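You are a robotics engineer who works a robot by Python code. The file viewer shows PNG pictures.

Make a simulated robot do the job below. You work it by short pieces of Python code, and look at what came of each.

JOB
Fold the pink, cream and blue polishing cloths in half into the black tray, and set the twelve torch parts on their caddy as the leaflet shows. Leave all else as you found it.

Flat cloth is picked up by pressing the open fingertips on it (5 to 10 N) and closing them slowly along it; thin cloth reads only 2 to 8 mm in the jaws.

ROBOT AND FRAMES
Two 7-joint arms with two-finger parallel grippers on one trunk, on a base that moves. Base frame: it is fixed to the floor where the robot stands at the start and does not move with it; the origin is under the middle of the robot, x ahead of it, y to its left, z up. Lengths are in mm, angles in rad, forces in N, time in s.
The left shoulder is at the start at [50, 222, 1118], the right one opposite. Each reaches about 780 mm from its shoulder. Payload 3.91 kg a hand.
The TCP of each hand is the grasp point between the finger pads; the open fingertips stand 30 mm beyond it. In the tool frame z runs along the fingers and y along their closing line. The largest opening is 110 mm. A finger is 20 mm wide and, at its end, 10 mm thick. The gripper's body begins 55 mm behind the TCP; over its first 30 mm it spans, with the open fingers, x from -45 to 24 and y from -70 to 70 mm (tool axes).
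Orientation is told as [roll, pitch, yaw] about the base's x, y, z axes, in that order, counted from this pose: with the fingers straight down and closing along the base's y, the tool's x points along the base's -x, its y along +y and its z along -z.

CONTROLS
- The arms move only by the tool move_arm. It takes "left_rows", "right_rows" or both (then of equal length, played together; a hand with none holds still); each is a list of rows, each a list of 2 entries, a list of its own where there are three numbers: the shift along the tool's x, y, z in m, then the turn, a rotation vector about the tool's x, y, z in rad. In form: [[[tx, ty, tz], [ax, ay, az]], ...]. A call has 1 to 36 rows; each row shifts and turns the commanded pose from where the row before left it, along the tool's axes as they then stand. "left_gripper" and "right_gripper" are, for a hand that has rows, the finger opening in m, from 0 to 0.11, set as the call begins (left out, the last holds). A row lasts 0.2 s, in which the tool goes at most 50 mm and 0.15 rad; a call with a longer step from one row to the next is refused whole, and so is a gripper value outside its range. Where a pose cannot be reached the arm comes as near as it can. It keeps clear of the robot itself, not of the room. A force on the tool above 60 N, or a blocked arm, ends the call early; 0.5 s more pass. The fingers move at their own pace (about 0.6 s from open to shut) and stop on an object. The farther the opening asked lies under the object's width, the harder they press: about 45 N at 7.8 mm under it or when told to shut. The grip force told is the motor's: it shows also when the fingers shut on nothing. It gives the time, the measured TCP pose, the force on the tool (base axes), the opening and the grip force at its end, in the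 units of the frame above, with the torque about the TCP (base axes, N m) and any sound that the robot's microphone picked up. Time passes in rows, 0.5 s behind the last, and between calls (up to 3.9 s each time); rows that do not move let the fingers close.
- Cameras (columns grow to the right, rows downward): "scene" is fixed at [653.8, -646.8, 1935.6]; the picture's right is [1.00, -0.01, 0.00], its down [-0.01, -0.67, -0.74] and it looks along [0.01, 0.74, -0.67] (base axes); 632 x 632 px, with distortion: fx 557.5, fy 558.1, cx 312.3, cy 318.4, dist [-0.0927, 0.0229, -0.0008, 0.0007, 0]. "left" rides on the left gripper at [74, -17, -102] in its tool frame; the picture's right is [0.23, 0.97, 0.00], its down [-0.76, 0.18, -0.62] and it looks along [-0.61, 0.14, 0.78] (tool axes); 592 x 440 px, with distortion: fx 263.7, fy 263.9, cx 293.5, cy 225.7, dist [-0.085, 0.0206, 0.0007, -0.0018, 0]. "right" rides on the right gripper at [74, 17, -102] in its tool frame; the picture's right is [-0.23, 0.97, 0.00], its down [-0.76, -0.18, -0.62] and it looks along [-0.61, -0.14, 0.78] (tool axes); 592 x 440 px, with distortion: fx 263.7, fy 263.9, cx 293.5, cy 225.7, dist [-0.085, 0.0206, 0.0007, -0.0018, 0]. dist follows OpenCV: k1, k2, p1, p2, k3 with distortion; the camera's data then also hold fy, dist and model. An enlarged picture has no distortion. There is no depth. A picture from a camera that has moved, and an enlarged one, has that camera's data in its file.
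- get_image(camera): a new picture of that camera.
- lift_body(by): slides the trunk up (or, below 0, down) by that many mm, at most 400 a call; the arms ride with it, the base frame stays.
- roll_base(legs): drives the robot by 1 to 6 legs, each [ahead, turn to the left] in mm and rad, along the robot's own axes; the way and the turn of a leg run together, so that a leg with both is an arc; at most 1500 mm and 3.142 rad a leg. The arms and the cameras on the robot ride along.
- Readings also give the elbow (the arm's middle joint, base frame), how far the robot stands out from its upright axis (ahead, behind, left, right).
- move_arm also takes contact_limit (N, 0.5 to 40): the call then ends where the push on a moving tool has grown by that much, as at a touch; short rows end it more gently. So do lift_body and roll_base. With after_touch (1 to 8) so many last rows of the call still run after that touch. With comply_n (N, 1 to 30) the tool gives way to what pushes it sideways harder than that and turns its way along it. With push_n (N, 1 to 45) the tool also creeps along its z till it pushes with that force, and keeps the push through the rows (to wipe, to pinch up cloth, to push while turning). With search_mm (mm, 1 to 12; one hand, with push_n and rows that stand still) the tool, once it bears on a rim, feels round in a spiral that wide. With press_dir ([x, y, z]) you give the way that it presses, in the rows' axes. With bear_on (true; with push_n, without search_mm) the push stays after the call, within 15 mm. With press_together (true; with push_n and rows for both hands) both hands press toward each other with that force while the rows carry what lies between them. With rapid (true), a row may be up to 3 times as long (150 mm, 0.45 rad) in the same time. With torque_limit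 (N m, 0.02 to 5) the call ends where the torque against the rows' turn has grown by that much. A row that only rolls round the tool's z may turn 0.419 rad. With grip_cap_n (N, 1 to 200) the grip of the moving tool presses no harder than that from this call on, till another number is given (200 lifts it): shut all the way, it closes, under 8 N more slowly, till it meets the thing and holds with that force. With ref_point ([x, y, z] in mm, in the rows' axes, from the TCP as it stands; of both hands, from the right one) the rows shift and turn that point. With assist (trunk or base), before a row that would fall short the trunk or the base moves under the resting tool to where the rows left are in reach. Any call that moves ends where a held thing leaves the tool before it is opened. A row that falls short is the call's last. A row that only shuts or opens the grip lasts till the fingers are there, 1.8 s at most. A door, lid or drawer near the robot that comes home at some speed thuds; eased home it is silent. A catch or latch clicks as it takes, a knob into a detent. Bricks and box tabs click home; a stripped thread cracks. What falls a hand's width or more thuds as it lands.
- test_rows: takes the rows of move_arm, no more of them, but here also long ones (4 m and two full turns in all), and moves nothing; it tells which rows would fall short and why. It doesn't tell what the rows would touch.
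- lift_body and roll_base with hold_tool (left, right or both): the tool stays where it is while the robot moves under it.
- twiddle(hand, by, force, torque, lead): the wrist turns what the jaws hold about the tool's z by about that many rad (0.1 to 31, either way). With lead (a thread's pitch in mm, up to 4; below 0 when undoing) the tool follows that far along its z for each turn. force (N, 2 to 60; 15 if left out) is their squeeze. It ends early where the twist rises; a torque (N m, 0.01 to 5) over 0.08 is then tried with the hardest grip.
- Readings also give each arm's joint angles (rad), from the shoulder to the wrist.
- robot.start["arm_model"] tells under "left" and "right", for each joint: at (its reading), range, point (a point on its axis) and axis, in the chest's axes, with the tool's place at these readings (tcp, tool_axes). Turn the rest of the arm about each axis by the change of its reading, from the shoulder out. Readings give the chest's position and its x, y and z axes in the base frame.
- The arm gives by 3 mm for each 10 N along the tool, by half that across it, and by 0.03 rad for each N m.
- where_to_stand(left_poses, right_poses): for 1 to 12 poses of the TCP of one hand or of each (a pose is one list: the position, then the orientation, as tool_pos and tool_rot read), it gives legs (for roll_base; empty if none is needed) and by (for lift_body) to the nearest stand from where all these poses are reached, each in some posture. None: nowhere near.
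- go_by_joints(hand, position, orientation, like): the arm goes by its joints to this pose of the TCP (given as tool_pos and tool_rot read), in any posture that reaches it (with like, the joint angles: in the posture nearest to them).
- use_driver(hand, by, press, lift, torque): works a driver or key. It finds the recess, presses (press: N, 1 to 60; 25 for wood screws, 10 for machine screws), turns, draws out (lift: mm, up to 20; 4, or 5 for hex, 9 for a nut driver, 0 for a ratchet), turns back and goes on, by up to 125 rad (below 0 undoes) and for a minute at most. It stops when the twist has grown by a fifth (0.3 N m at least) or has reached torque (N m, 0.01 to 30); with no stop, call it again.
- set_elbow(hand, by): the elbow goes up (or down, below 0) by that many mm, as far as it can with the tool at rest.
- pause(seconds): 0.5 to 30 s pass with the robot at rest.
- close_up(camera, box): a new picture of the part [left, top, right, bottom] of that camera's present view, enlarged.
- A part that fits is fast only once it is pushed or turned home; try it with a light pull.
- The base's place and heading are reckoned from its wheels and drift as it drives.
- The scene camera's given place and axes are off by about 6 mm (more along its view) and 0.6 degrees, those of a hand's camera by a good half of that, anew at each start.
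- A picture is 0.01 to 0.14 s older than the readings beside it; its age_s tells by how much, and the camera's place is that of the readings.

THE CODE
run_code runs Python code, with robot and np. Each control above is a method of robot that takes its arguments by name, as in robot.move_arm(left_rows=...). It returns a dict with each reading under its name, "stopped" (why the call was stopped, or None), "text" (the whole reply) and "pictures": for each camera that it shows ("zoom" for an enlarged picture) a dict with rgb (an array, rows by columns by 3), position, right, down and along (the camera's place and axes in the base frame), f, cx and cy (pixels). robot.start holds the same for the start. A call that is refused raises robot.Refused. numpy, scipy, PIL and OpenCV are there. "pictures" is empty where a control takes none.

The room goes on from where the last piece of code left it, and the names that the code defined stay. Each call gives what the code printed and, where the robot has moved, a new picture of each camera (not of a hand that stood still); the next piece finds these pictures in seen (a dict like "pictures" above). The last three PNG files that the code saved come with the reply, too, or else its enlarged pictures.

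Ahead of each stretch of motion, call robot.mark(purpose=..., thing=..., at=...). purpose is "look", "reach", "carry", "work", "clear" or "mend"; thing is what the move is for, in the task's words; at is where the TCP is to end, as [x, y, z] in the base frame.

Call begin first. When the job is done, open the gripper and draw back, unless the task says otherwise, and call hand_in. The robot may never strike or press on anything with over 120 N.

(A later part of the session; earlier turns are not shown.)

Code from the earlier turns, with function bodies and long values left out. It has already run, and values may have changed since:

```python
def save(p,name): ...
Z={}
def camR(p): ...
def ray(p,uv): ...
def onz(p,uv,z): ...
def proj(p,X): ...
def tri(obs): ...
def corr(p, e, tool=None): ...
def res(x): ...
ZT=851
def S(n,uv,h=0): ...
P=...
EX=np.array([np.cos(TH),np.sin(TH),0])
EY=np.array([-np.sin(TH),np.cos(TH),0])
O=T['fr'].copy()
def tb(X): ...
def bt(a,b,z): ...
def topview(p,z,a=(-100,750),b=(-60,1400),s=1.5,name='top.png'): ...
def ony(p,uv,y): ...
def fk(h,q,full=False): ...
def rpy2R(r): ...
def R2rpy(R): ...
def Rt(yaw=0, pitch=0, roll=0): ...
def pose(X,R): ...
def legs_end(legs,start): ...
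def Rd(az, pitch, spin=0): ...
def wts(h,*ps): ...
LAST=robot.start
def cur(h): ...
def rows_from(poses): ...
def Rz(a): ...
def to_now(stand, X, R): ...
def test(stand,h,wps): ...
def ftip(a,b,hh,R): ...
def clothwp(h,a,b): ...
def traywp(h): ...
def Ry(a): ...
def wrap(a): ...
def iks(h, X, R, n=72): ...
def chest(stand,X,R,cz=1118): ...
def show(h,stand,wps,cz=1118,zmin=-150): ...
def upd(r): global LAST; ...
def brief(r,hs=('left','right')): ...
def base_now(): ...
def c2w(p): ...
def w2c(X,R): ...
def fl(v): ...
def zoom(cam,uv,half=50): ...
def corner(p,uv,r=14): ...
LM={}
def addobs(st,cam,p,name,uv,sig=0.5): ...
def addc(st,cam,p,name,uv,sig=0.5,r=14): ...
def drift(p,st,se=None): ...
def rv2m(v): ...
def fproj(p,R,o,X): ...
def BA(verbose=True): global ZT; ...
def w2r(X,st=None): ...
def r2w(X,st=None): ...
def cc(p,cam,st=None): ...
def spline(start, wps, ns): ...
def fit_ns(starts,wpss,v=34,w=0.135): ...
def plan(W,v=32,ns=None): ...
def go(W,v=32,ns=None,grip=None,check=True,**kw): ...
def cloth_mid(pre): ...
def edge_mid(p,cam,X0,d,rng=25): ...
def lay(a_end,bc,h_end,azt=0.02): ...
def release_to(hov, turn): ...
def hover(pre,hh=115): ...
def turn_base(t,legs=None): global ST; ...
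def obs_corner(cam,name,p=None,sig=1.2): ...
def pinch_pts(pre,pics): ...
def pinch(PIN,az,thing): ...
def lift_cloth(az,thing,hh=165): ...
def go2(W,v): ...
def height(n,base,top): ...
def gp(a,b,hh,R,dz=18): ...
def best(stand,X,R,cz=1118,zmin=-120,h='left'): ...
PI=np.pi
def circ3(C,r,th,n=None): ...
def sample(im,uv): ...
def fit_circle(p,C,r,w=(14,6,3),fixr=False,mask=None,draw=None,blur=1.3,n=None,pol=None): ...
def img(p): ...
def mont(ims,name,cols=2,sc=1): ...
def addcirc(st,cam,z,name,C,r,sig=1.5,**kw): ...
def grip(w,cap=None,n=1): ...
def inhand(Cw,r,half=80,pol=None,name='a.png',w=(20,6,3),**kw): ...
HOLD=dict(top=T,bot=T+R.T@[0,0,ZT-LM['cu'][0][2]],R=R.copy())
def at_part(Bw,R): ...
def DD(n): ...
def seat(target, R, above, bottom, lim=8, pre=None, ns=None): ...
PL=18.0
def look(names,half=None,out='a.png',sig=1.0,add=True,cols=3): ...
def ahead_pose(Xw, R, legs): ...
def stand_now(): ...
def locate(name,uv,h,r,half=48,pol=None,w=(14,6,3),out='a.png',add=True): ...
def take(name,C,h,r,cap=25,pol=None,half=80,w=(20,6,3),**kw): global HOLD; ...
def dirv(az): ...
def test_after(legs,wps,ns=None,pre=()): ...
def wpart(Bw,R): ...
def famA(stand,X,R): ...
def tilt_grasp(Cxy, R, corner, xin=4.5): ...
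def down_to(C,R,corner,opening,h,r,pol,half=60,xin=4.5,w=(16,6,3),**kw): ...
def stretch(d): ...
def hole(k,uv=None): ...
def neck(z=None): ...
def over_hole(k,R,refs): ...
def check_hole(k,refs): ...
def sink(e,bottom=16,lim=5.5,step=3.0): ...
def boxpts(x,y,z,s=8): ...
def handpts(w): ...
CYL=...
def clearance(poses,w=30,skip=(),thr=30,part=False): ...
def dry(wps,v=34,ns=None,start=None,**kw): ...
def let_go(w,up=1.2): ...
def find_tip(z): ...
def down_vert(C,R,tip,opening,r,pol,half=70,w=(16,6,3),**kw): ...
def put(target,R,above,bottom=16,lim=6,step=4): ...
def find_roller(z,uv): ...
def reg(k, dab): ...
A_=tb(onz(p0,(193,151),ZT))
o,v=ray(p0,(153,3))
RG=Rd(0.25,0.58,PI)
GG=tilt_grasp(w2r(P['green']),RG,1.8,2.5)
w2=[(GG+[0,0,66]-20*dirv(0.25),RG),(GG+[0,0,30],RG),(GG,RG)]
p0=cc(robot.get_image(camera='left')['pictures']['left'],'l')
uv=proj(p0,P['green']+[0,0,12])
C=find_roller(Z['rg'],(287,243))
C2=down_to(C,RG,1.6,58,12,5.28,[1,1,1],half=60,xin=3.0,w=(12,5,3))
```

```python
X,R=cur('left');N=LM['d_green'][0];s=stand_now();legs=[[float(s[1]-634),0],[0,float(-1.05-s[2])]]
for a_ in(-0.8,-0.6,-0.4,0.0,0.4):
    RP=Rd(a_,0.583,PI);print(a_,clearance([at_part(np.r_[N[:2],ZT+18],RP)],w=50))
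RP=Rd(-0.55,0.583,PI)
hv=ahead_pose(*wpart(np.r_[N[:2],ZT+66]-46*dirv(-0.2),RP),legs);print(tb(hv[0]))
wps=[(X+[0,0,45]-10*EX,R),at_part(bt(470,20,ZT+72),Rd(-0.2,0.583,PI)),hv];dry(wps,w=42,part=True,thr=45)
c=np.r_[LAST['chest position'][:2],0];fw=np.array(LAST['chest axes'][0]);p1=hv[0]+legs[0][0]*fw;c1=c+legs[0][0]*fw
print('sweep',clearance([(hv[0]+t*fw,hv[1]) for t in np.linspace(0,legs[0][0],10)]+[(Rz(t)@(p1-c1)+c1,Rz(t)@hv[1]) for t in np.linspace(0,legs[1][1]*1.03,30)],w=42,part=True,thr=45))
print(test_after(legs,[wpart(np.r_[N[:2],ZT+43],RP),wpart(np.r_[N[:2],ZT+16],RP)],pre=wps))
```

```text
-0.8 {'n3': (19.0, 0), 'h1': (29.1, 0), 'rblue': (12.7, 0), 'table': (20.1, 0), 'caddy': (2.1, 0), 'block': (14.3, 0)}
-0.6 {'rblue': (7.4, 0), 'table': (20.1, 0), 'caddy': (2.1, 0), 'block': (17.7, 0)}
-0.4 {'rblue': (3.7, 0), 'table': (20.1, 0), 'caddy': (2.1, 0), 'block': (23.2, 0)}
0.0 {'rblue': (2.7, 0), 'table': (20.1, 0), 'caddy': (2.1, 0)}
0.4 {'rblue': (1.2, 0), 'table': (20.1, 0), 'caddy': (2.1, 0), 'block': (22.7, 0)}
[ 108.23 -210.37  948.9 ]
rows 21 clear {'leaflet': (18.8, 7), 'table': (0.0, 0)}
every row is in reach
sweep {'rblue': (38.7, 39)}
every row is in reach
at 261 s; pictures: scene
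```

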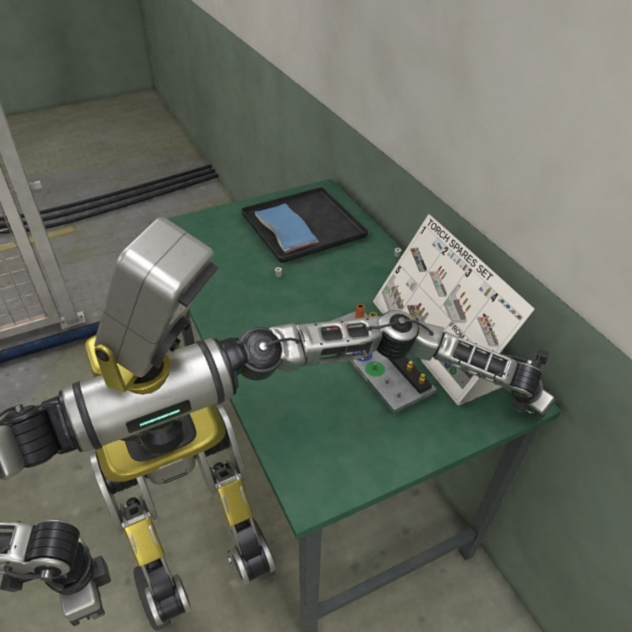

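```python
legs=[[float(s[1]-640),0]];RP=Rd(-0.72,0.583,PI)
hv=ahead_pose(*wpart(np.r_[N[:2],ZT+66]-50*dirv(-0.5),RP),legs);print(tb(hv[0]))
wps=[(X+[0,0,45]-10*EX-4*EY,R),at_part(bt(490,8,ZT+70),Rd(-0.05,0.583,PI)),hv];dry(wps,w=42,part=True,thr=45)
print('sweep',clearance([(hv[0]+t*fw,hv[1]) for t in np.linspace(0,legs[0][0]-8,20)],w=42,part=True,thr=45))
print(test_after(legs,[wpart(np.r_[N[:2],ZT+43],RP),wpart(np.r_[N[:2],ZT+16],RP)],pre=wps))
robot.mark(purpose='carry',thing='green roller',at=fl(at_part(np.r_[N[:2],ZT+PL],RP)[0]))
r=go({'left':wps},v=[18,30,30])
if r and not r['stopped'] and r['left_grip_width']>36:
    r=turn_base(0,legs);brief(r,['left']);look(['d_green','s1','s2'],out='b.png',add=False)
    X,R=cur('left');T,z=inhand(r2w(X+R@HOLD['top']),5.28,pol=[1,1,1],half=60,w=(10,5,3));print(HOLD['top'])
```

```text
[323.04   2.9  948.9 ]
rows 12 clear {'leaflet': (27.8, 5), 'table': (0.0, 0)}
every row is in reach
sweep {'rblue': (37.2, 19)}
every row is in reach
t 264.0 stopped None
left tb [322.14   3.85 949.4 ] rot [-0.002, 0.583, 2.862] F [1.0, 1.9, -2.0] w 38.3 26.2 q [1.18, 1.93, -1.316, 2.307, 1.016, -1.23, -1.777]
stopped None stand 14 [-190.41  629.37    0.  ] heading -1.5482895203940115
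t 266.2 stopped None
left tb [315.24 333.87 949.3 ] rot [-0.002, 0.581, 2.869] F [0.7, 1.7, -1.4] w 38.3 26.9 q [1.18, 1.93, -1.316, 2.306, 1.016, -1.23, -1.775]
d_green d [-1.21  1.63] r 25.86 88 
s1 d [-1.29  1.74] r 2.10 120 
s2 d [-0.09 -0.37] r 1.98 68 
in tool [-2.76  0.29 22.98] r 5.29 120
[-2.66 -0.15 23.04]
at 266 s; pictures: scene, right, left, b.png, a.png
```

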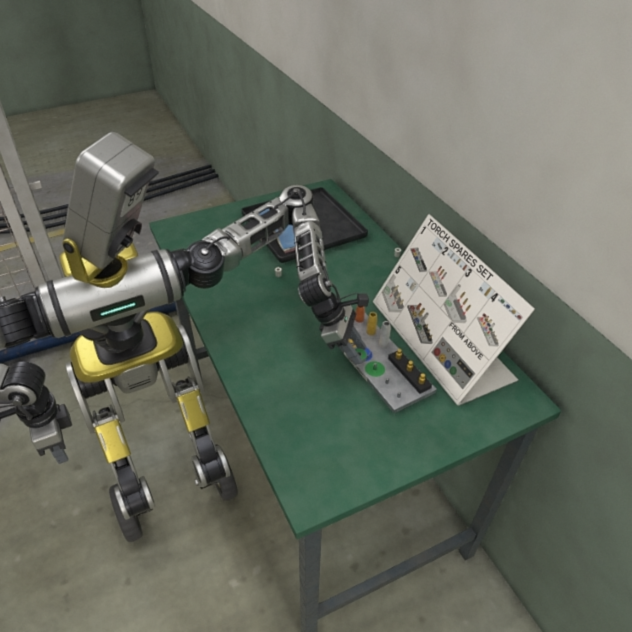

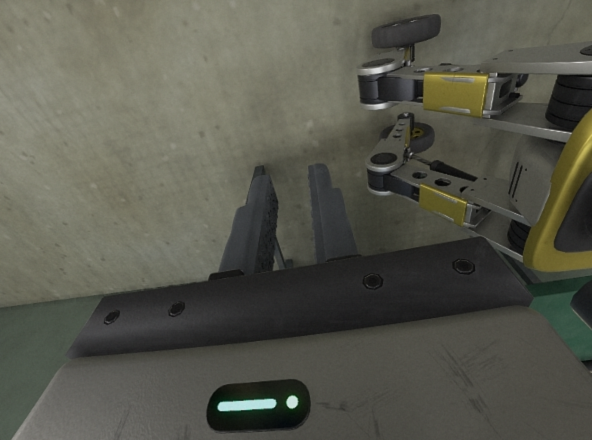

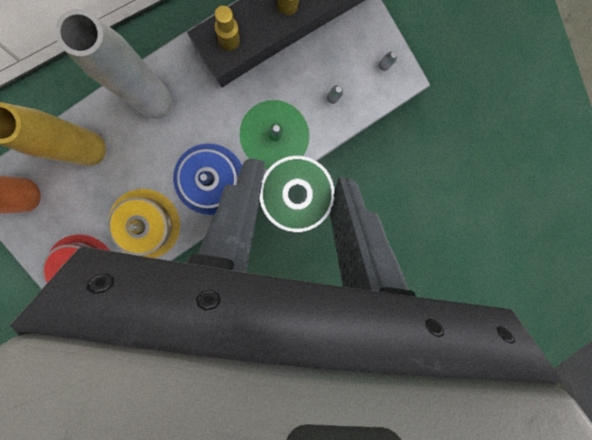

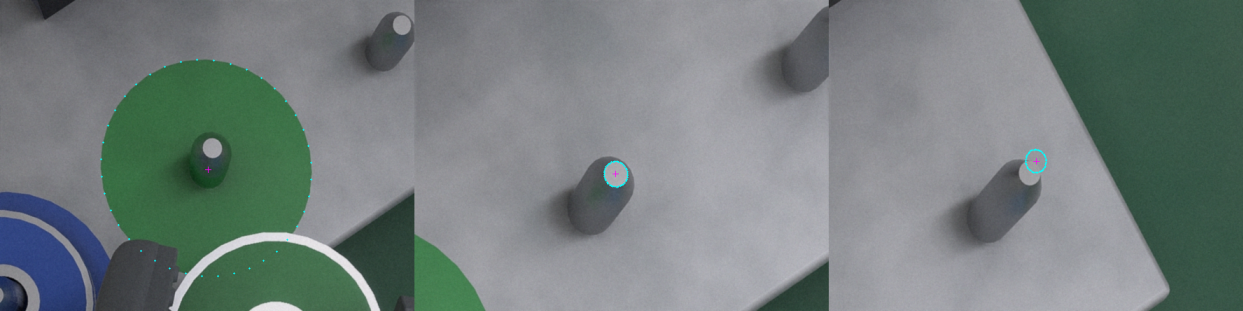

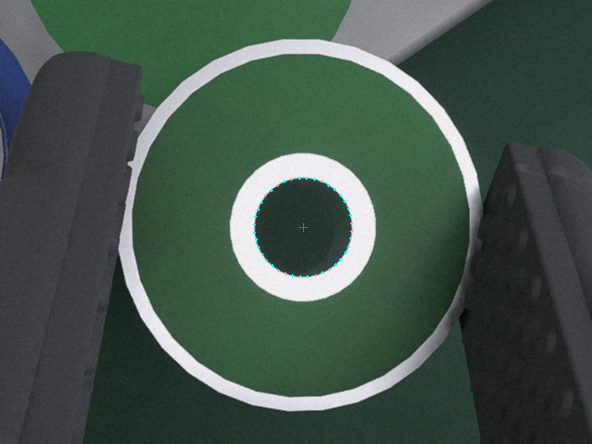

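```python
reg('d_green',(-1.21,1.63));look(['d_green','s1','s2'],out='b.png',add=False)
HOLD['bot']=HOLD['bot']+T-HOLD['top'];HOLD['top']=T
u=put(N,RP,43,bottom=16.5)
save(zoom('left',(300,190),60),'a.png')
```

```text
[ 1.24 -2.64 -0.51]
d_green d [ 0.02 -0.01] r 25.85 88 
s1 d [-0.14  0.09] r 2.09 120 
s2 d [-0.26  0.15] r 2.07 82 
t 267.6 stopped None
left tb [357.95 319.81 926.2 ] rot [-0.002, 0.581, 2.869] F [-1.4, 1.5, -1.6] w 38.3 26.1 q [1.134, 1.894, -1.365, 2.133, 0.998, -1.094, -1.855]
peg minus part -0.05409680821460809 -0.9261910485760722
t 269.5 stopped None
left tb [358.03 318.34 900.9 ] rot [0.0, 0.585, 2.871] F [-0.4, 0.3, 2.3] w 38.3 26.6 q [1.096, 1.864, -1.421, 2.114, 0.92, -1.035, -1.787]
underside 18.021284188998607 off 0.1809374805725501 -0.6699444412871617
at 270 s; pictures: scene, left, b.png, a.png
```

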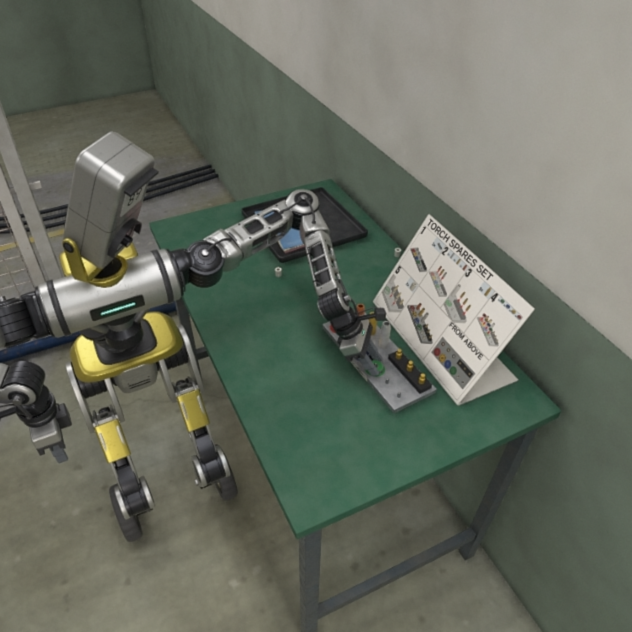

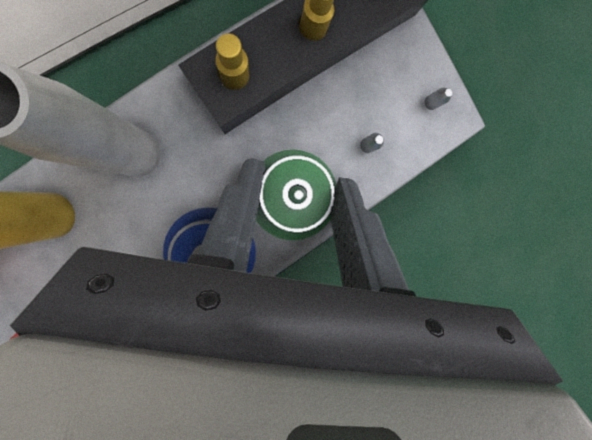

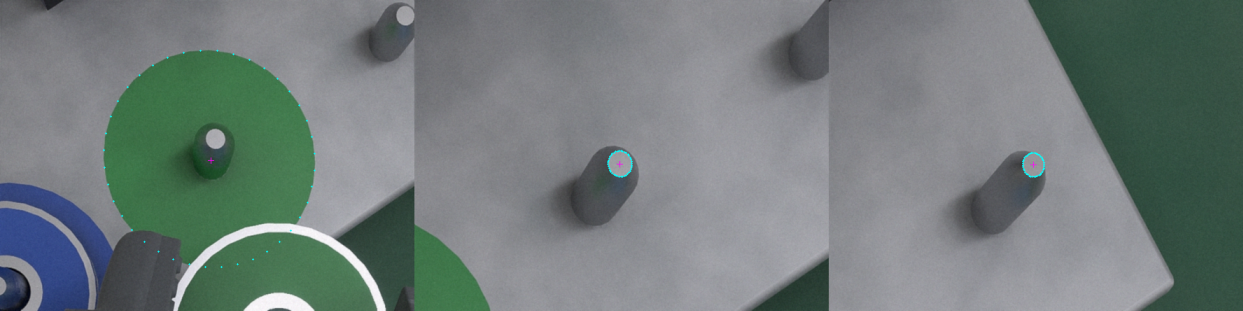

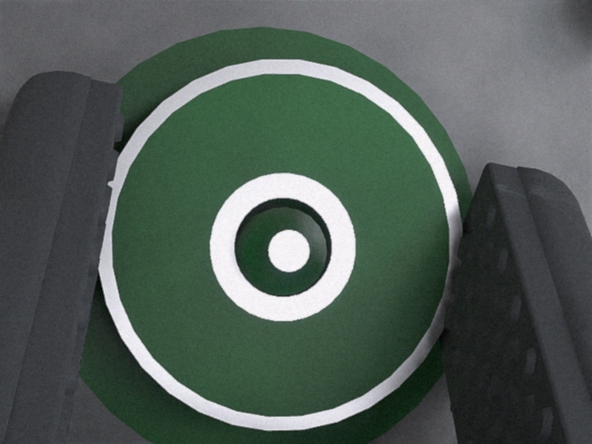

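```python
CYL['rgreen']=(363,303.5,20,30)
ds=[];ob=[]
for n,uv in[('wB27',(147,84)),('wB28',(80,57))]:
    p=cc(Z[n],'l',10);d=img(p);C0=bt(690.4,707.5,ZT+22);C,r1,k=fit_circle(p,C0,4.8,w=(14,6,3),pol=[1,1,1],draw=d);C_,r2,k2=fit_circle(p,C,9.5,w=(10,5,3),pol=[-1,-1,-1],draw=d);print(tb(C),r1,k,r2,k2);ds.append(d);ob.append((p,proj(p,C)))
print(tri(ob),ZT);mont(ds,'a.png')
P['wB']=bt(690.4,707.5,ZT);X,R=cur('left');RW=Rd(0.3,0.6,PI);GW=tilt_grasp(w2r(P['wB']),RW,3,4.5)
wps=[(X+[0,0,50]-6*EX,R),(w2r(bt(345,420,ZT+150)),Rd(-0.4,0.59,PI)),(w2r(bt(480,630,ZT+150)),Rd(0.1,0.6,PI)),(GW+[0,0,66]-20*dirv(0.3),RW)]
dry(wps+[(GW+[0,0,32],RW),(GW,RW)],w=48,skip=['wB','rgreen'],thr=40)
```

```text
[690.23 707.25 872.2 ] 5.296659721695051 120 9.487233801284646 120
[690.06 707.16 872.2 ] 5.293782584598798 120 9.456788892902583 120
(array([961.24, 807.77, 871.54]), [0.04, 0.04]) 850.2025966365591
rows 23 clear {'n3': (23.2, 0), 'h1': (31.1, 0), 'rblue': (10.5, 0), 'wall': (22.4, 46), 'table': (3.0, 46), 'caddy': (2.2, 0), 'block': (15.6, 0)}
every row is in reach
at 270 s; pictures: scene, a.png
```

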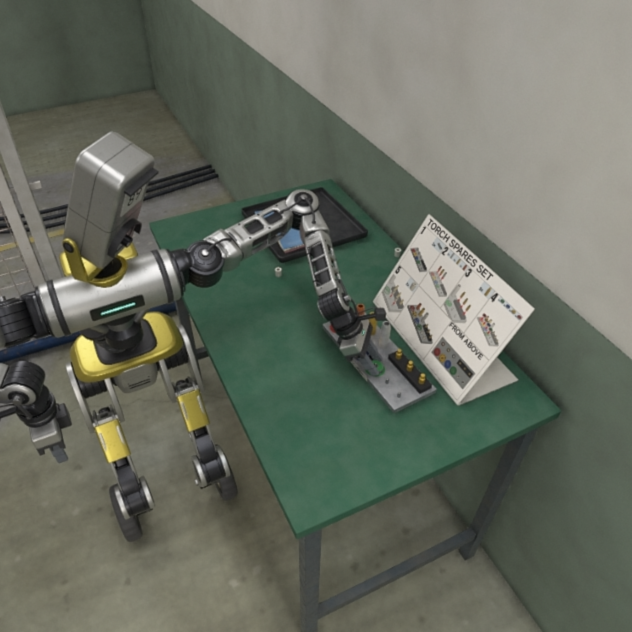

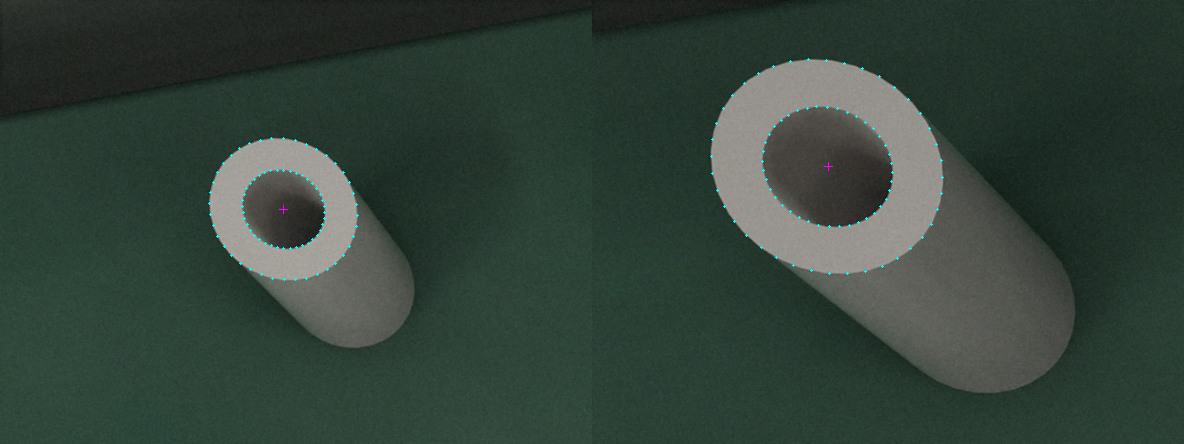

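```python
robot.mark(purpose='clear',thing='green roller',at=fl(wps[0][0]))
let_go(47)
robot.mark(purpose='reach',thing='white sleeve by the wall',at=fl(GW))
r=go({'left':wps},v=[22,34,40,34])
C=locate('wB',proj(cc(robot.get_image(camera='left')['pictures']['left'],'l'),P['wB']+[0,0,21.7]),21.7,5.3,pol=[1,1,1],w=(22,8,3),add=False)
```

```text
t 270.4 stopped None
left tb [357.76 318.47 900.6 ] rot [0.0, 0.586, 2.866] F [-0.9, 0.7, 0.8] w 47.3 0.1 q [1.096, 1.868, -1.422, 2.115, 0.918, -1.028, -1.791]
t 275.0 stopped None
left tb [658.55 709.13 948.6 ] rot [-0.005, 0.597, -2.398] F [-1.3, 1.4, -0.1] w 47.3 0.1 q [2.173, 2.201, -1.456, 1.03, 0.625, -1.36, -2.609]
wB [691.97 706.15  21.7 ] r 5.31 120 height by radius 22.2
at 275 s; pictures: scene, left, a.png
```

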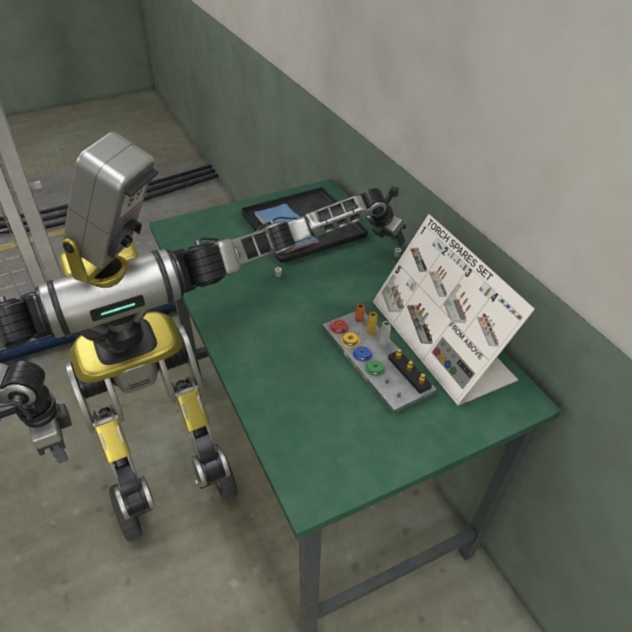

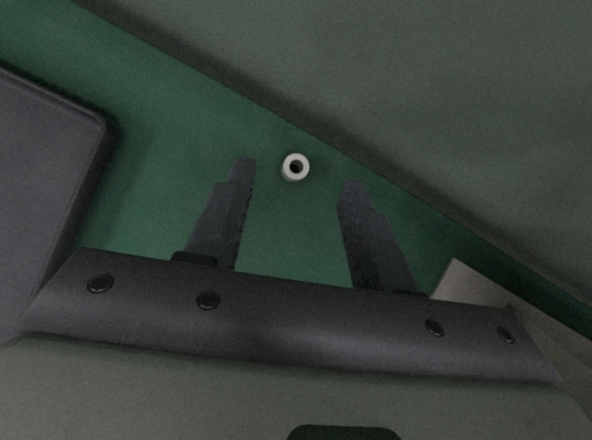

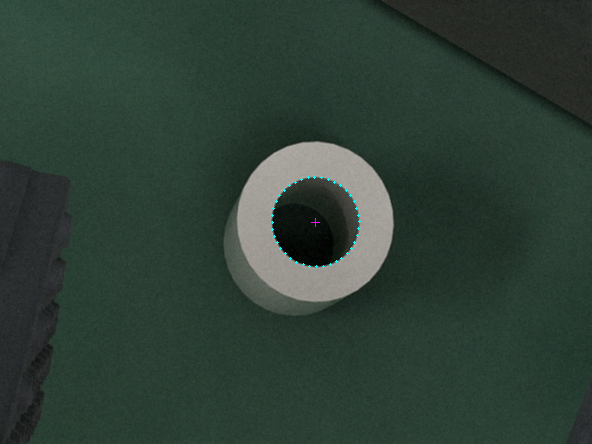

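```python
print('elbow',tb(LAST['left_elbow']))
robot.mark(purpose='reach',thing='white sleeve by the wall',at=fl(GW))
r=upd(robot.set_elbow(hand='left',by=100));brief(r,['left']);print('elbow',tb(r['left_elbow']))
C=locate('wB',proj(cc(robot.get_image(camera='left')['pictures']['left'],'l'),C),22,5.3,pol=[1,1,1],w=(14,6,3),add=False,out='b.png')
C2=down_to(C,RW,3,36,22,5.3,[1,1,1],half=48,xin=4.0,w=(12,5,3))
if C2 is not None:
    take('wB',C2,22,5.3,cap=16,pol=[1,1,1],half=48,w=(10,5,3));HOLD['ro']=10;CYL.pop('wB');print('elbow',tb(LAST['left_elbow']))
    X,R=cur('left');N=LM['s2'][0];RP=Rd(-0.6,0.6,PI)
    wps=[(X+[0,0,45]-10*EX,R),at_part(bt(480,620,ZT+115),Rd(0.05,0.6,PI)),at_part(bt(345,380,ZT+118),Rd(-0.4,0.6,PI)),at_part(np.r_[N[:2],ZT+62]-32*dirv(-0.6),RP)]
    dry(wps+[at_part(np.r_[N[:2],ZT+38],RP),at_part(np.r_[N[:2],ZT+18],RP)],w=20,part=True)
```

```text
elbow [ 283.03  729.26 1031.  ]
t 276.6 stopped None
left tb [658.69 708.73 948.8 ] rot [-0.005, 0.599, -2.398] F [-2.2, 1.5, -0.3] w 47.3 0.0 q [1.471, 2.21, -1.646, 1.031, 1.283, -1.016, -2.346]
elbow [ 280.73  756.95 1133.  ]
wB [691.86 706.14  22.  ] r 5.29 120 height by radius 21.7
t 278.4 stopped None
left tb [679.58 713.5  883.4 ] rot [0.004, 0.604, -2.393] F [-1.8, 0.9, -2.0] w 37.3 0.0 q [1.674, 2.096, -1.908, 0.798, 1.318, -0.862, -2.423]
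in tool [ 3.52 -0.07 16.03] moved [-0.11  0.12  0.  ] r 5.31 120
t 281.6 stopped None
left tb [679.97 714.31 883.4 ] rot [0.004, 0.604, -2.393] F [-1.3, 0.8, -1.8] w 18.0 13.2 q [1.676, 2.094, -1.908, 0.792, 1.319, -0.862, -2.426]
in tool [ 3.04 -0.16 15.7 ] r 5.30 120
[-9.45 -0.23 33.81]
elbow [ 298.25  728.65 1098.  ]
rows 25 clear {'wall': (20.8, 0), 'table': (0.0, 0), 'caddy': (0.0, 50), 'block': (20.6, 50)}
every row is in reach
at 282 s; pictures: scene, left, b.png, a.png
```

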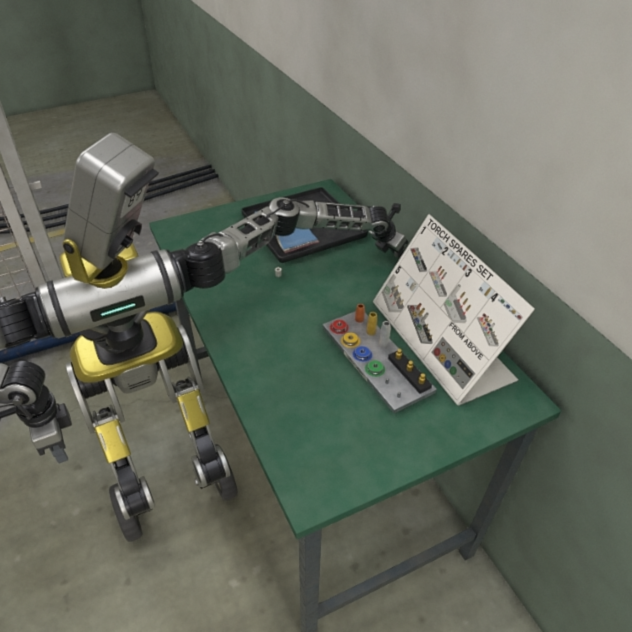

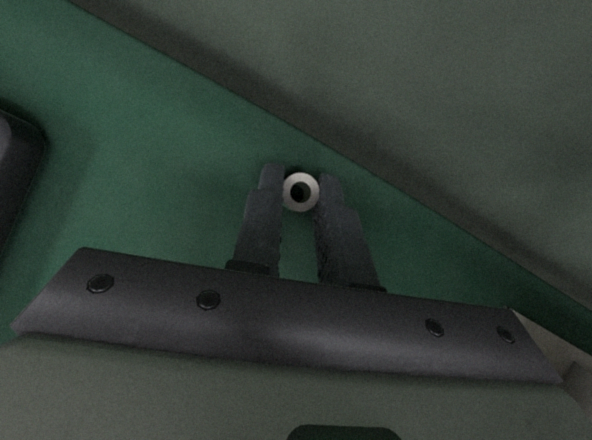

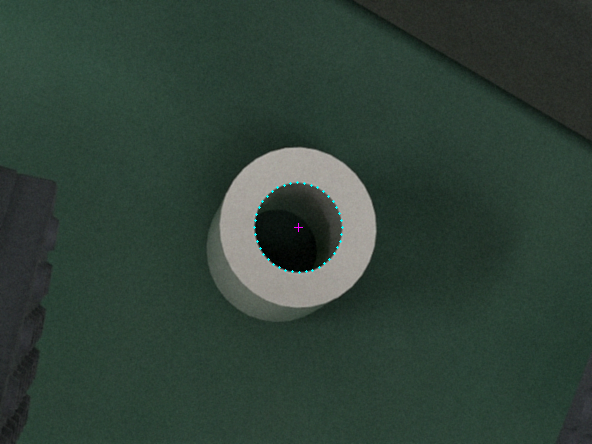

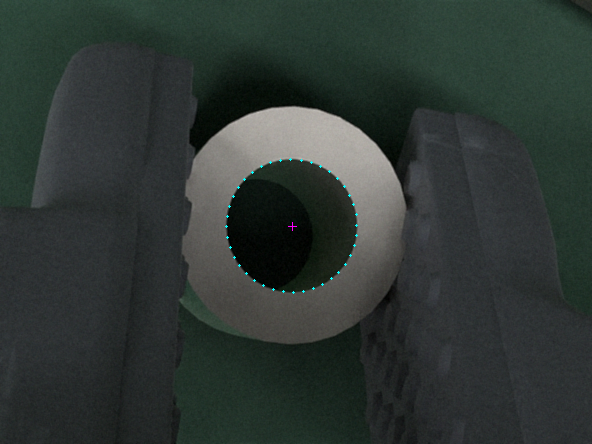

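```python
robot.mark(purpose='carry',thing='white sleeve',at=fl(at_part(np.r_[N[:2],ZT+PL],RP)[0]))
r=go({'left':wps},v=[20,36,40,30]);print('elbow',tb(LAST['left_elbow']))
look(['s2'],out='b.png',add=False)
X,R=cur('left');T,z=inhand(r2w(X+R@HOLD['top']),5.3,pol=[1,1,1],half=48,w=(10,5,3));print(HOLD['top'])
```

```text
t 287.6 stopped None
left tb [335.49 233.92 947.9 ] rot [-0.002, 0.594, 2.983] F [-0.2, 2.2, 0.5] w 18.0 12.9 q [1.696, 1.541, -1.745, 1.939, 0.972, -1.401, -1.742]
elbow [ 332.07  569.59 1119.  ]
s2 d [-0.22 -0.27] r 2.10 120 
in tool [ 3.05  0.27 15.71] r 5.32 109
[ 3.04 -0.16 15.7 ]
at 288 s; pictures: scene, left, b.png, a.png
```

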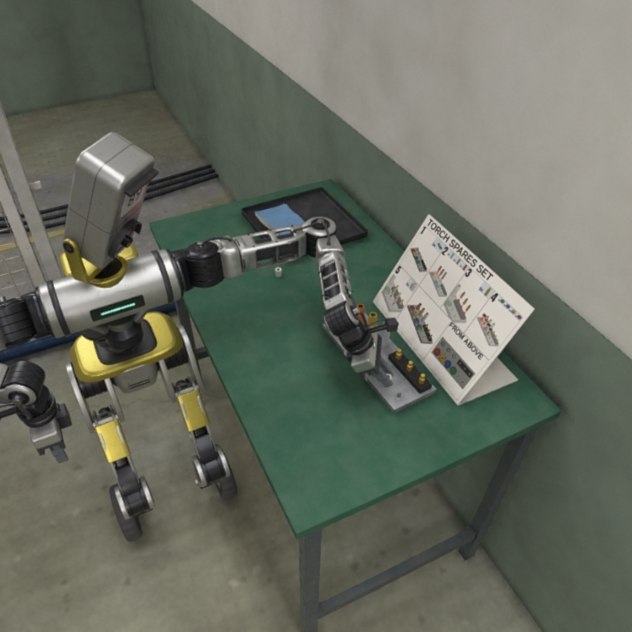

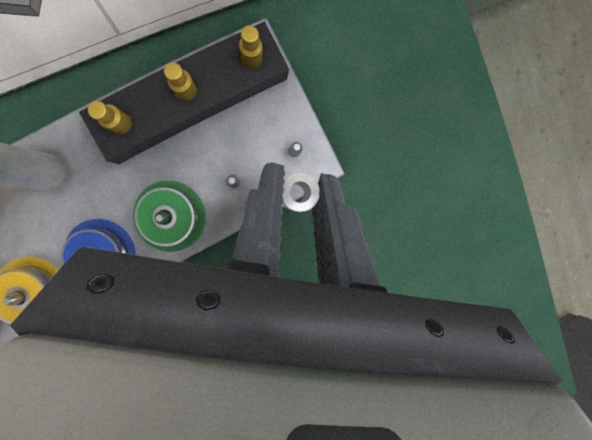

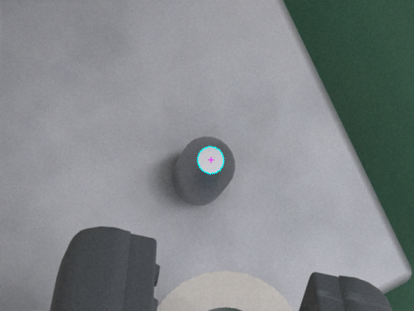

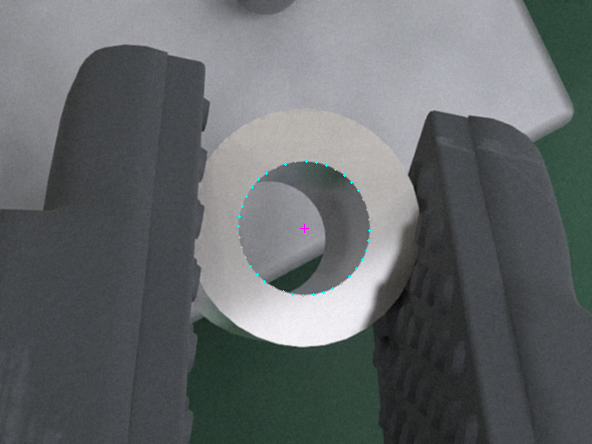

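```python
HOLD['bot']=HOLD['bot']+T-HOLD['top'];HOLD['top']=T
u=put(LM['s2'][0]-0.22*EX-0.27*EY,RP,38,bottom=16.5)
save(zoom('left',(300,190),48),'a.png')
CYL['ws2']=(368.5,200.5,9.5,40)
s=stand_now();legs=[[0,float(-1.04-s[2])]];P['wA']=bt(302,782,ZT);RA=Rd(0.35,0,PI);X,R=cur('left');S1_=LM['s1'][0]
hv=ahead_pose(P['wA']+[0,0,30+78]-12*dirv(0.35),RA,legs);print(tb(hv[0]))
wps=[(X+[0,0,50]-6*EX,R),(w2r(bt(335,350,ZT+122)),Rd(-0.4,0.3,PI)),hv];dry(wps,w=32,skip=['ws2'])
for a_ in(-0.1,0.3,0.6):
    RS=Rd(a_,0,PI);print(a_,clearance([(np.r_[w2r(S1_)[:2],ZT+52],RS)],w=30),test_after(legs,[(P['wA']+[0,0,34],RA),(P['wA']+[0,0,90],RA),(bt(285,450,ZT+105),RA),(bt(335,250,ZT+92),RS),(np.r_[S1_[:2],ZT+50],RS),(np.r_[S1_[:2],ZT+100],RS)],pre=wps))
```

```text
t 288.7 stopped None
left tb [363.07 215.33 921.9 ] rot [0.007, 0.604, 2.986] F [-1.6, 2.2, 0.5] w 18.0 13.1 q [1.637, 1.501, -1.777, 1.798, 0.949, -1.264, -1.77]
peg minus part 0.06301464194766034 0.5198084513831128
t 290.4 stopped None
left tb [363.11 215.65 901.5 ] rot [0.009, 0.605, 2.988] F [-0.4, 2.1, 2.9] w 18.0 13.2 q [1.593, 1.491, -1.798, 1.787, 0.918, -1.211, -1.728]
underside 18.115442284766914 off -0.01931287632755859 -0.26225025567476645
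[303.  532.4 958.2]
rows 13 clear {'table': (20.7, 0), 'caddy': (2.7, 0), 'block': (17.1, 0)}
every row is in reach
-0.1 {'rgreen': (6.7, 0), 'ws2': (10.9, 0), 'table': (22.0, 0), 'caddy': (4.0, 0)} every row is in reach
0.3 {'rgreen': (6.0, 0), 'ws2': (10.2, 0), 'table': (22.0, 0), 'caddy': (4.0, 0), 'block': (29.2, 0)} every row is in reach
0.6 {'rgreen': (6.1, 0), 'ws2': (11.7, 0), 'table': (22.0, 0), 'caddy': (4.0, 0), 'block': (22.7, 0)} every row is in reach
at 290 s; pictures: scene, left, a.png
```

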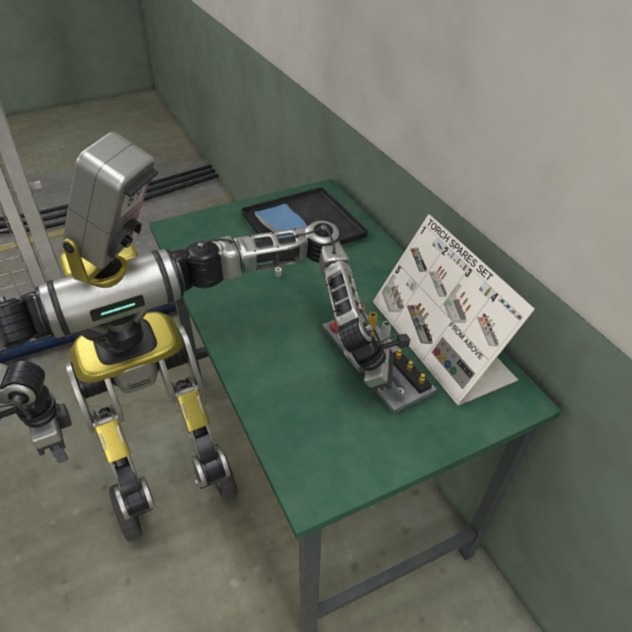

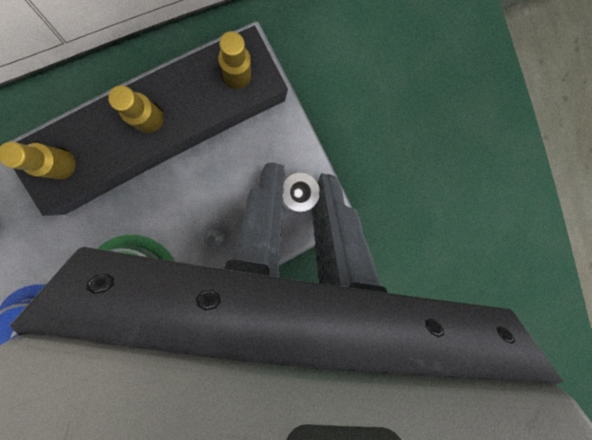

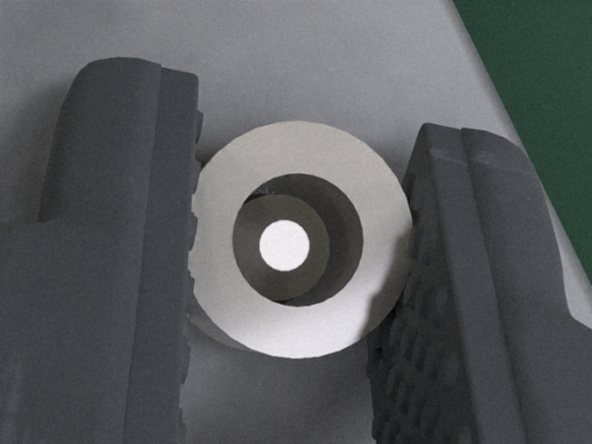

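```python
RA=Rd(0.6,0,PI);hv=ahead_pose(P['wA']+[0,0,30+78]-12*dirv(0.6),RA,legs)
wps=[(X+[0,0,50]-6*EX,R),(w2r(bt(335,350,ZT+122)),Rd(-0.25,0.3,PI)),hv];dry(wps,w=32,skip=['ws2'])
robot.mark(purpose='clear',thing='white sleeve',at=fl(wps[0][0]))
let_go(32)
robot.mark(purpose='reach',thing='white sleeve by the tray',at=fl(P['wA']+[0,0,36]))
r=go({'left':wps},v=[22,32,34])
if r and not r['stopped']:
    r=turn_base(0,legs);brief(r,['left']);print('elbow',tb(LAST['left_elbow']))
    p0=cc(robot.get_image(camera='left')['pictures']['left'],'l');uv=proj(p0,P['wA']+[0,0,22]);Z['wa']=zoom('left',uv,48);save(Z['wa'],'a.png')
```

```text
rows 13 clear {'table': (20.7, 0), 'caddy': (2.7, 0), 'block': (17.1, 0)}
every row is in reach
t 291.2 stopped None
left tb [363.11 215.65 900.9 ] rot [0.009, 0.605, 2.988] F [-1.0, 1.8, 0.3] w 32.0 0.1 q [1.592, 1.491, -1.798, 1.789, 0.916, -1.211, -1.726]
t 294.6 stopped None
left tb [302.22 529.32 959.8 ] rot [-0.002, 0.002, -2.607] F [-0.1, -0.1, 0.0] w 32.0 0.0 q [1.642, 2.431, -1.482, 2.304, 1.62, -1.709, -1.639]
stopped None stand 15 [-188.94  628.6     0.  ] heading -1.044327948040746
t 296.5 stopped None
left tb [290.84 778.38 959.5 ] rot [-0.002, 0.004, -2.093] F [-0.9, 1.1, -0.5] w 32.0 0.0 q [1.639, 2.429, -1.482, 2.304, 1.618, -1.707, -1.627]
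elbow [ 100.14  991.55 1110.  ]
at 296 s; pictures: scene, right, left, a.png
```

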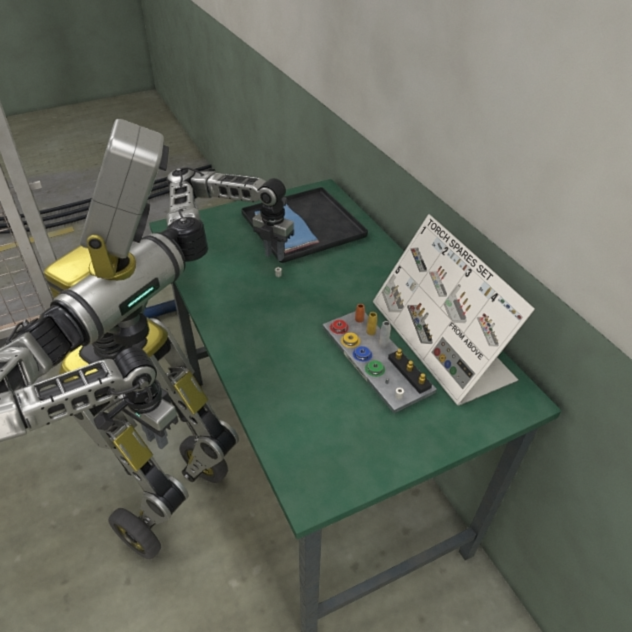

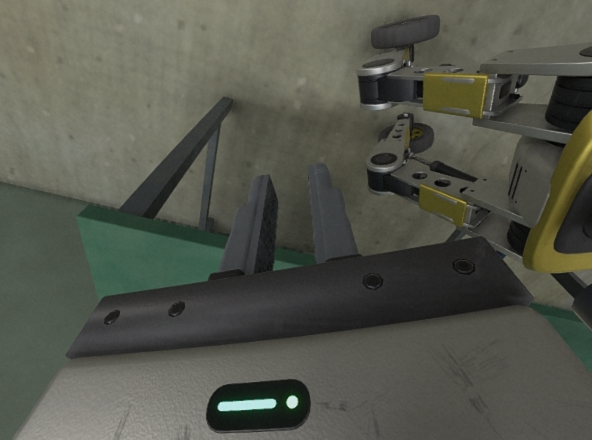

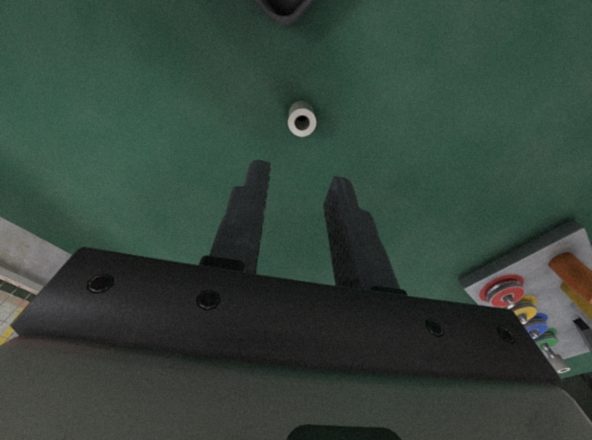

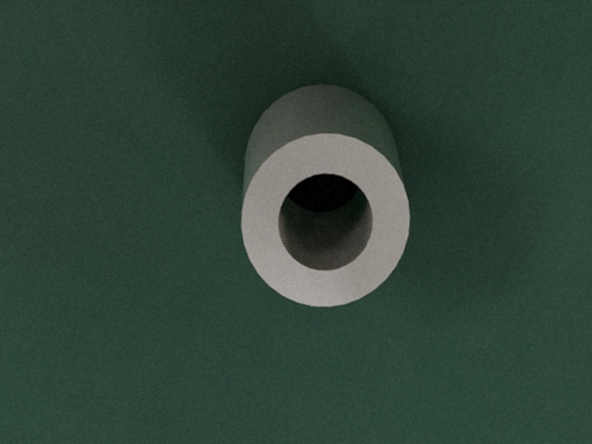

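```python
p=cc(Z['wa'],'l');C,rr,n=fit_circle(p,onz(p,(325,221),ZT+22),5.3,w=(8,4,3),pol=[1,1,1]);print(tb(C),rr,n)
C2,p2=down_vert(C,RA,6,36,5.3,[1,1,1],half=48,w=(12,5,3))
take('wA',C2,22,5.3,cap=16,pol=[1,1,1],half=48,w=(10,5,3));HOLD['ro']=10;CYL.pop('wA')
assert 16<LAST['left_grip_width']<20
X,R=cur('left');N=LM['s1'][0];RP=Rd(0.75,0,PI)
wps=[(X+[0,0,42]-4*EY,R),at_part(bt(292,480,ZT+72),Rd(0.65,0,PI)),at_part(np.r_[N[:2],ZT+60]-36*dirv(0.3),RP)]
dry(wps+[at_part(np.r_[N[:2],ZT+38],RP),at_part(np.r_[N[:2],ZT+18],RP)],w=28,part=True)
robot.mark(purpose='carry',thing='white sleeve',at=fl(at_part(np.r_[N[:2],ZT+PL],RP)[0]))
r=go({'left':wps},v=[20,38,34]);print('elbow',tb(LAST['left_elbow']))
look(['s1','d_green'],out='b.png',add=False)
```

```text
[304.56 780.49 872.2 ] 5.30400688114266 120
t 298.3 stopped None
left tb [302.91 788.13 885.8 ] rot [-0.002, 0.004, -2.093] F [-0.2, 1.9, 0.2] w 36.0 0.1 q [1.644, 2.429, -1.77, 2.239, 1.429, -1.489, -1.681]
in tool [ 0.11  0.46 13.6 ] moved [0.1  0.03 0.  ] r 5.32 117
t 300.8 stopped None
left tb [303.09 788.27 885.7 ] rot [0.002, -0.003, -2.093] F [-0.7, 1.9, -0.3] w 18.2 13.1 q [1.644, 2.431, -1.77, 2.234, 1.436, -1.485, -1.688]
in tool [-0.3 -0.4 13.5] r 5.32 86
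[-0.23 -0.44 35.5 ]
rows 22 clear {'rgreen': (8.6, 44), 'ws2': (15.4, 44), 'table': (0.0, 0), 'tray': (24.8, 0), 'caddy': (0.0, 44), 'block': (21.1, 44)}
every row is in reach
t 304.9 stopped None
left tb [332.95 247.43 944.4 ] rot [-0.005, -0.002, -1.951] F [0.2, 2.1, -1.1] w 18.2 12.7 q [1.593, 0.482, -1.578, 0.866, 1.588, -1.59, -0.977]
elbow [ 270.65  529.09 1130.  ]
s1 d [-0.38 -1.29] r 2.10 89 
d_green d [-0.28 -1.21] r 25.92 78
at 305 s; pictures: scene, left, a.png, b.png
```

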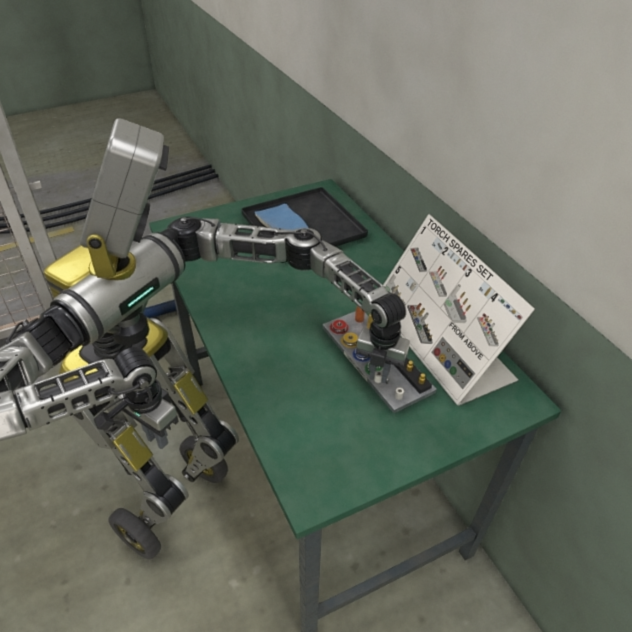

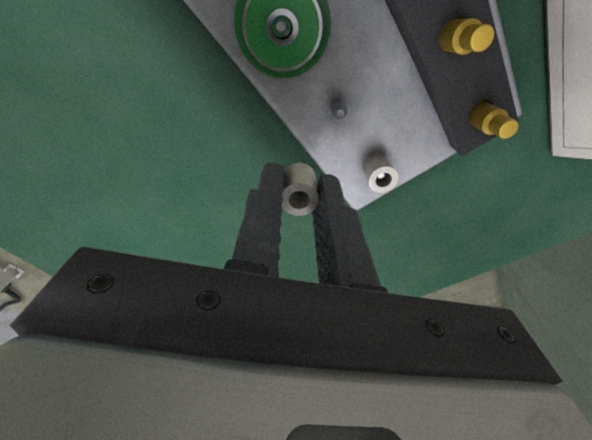

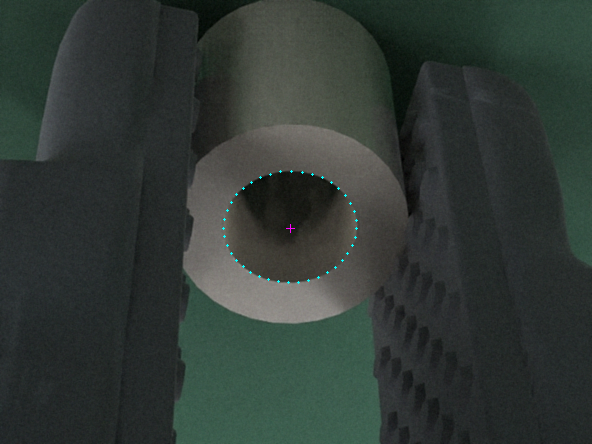

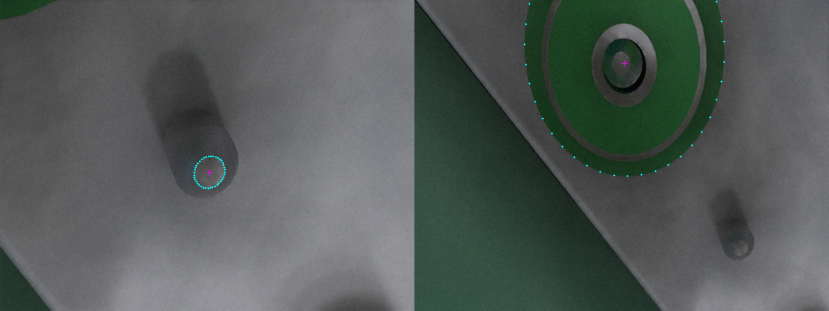

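```python
reg('s1',(-0.36,-1.27))
X,R=cur('left');T,z=inhand(r2w(X+R@HOLD['top']),5.3,pol=[1,1,1],half=48,w=(10,5,3));HOLD['bot']=HOLD['bot']+T-HOLD['top'];HOLD['top']=T
u=put(LM['s1'][0],RP,38,bottom=16.5)
save(zoom('left',(300,190),60),'a.png')
```

```text
[ 0.83 -2.58 -0.41]
in tool [ 0.07 -0.3  13.5 ] r 5.31 101
t 306.1 stopped None
left tb [369.53 257.9  924.3 ] rot [0.005, 0.002, -1.95] F [-0.1, 0.3, -1.2] w 18.2 12.7 q [1.555, 0.489, -1.573, 0.752, 1.562, -1.55, -1.096]
peg minus part -0.8011705907209966 -0.31454243063701787
t 307.8 stopped None
left tb [369.13 257.31 903.8 ] rot [0.007, 0.003, -1.949] F [-0.7, 1.7, 2.6] w 18.2 13.3 q [1.517, 0.482, -1.569, 0.738, 1.55, -1.515, -1.101]
underside 18.100187798714614 off 0.47920080849457386 -0.29983249466938205
at 308 s; pictures: scene, left, a.png
```

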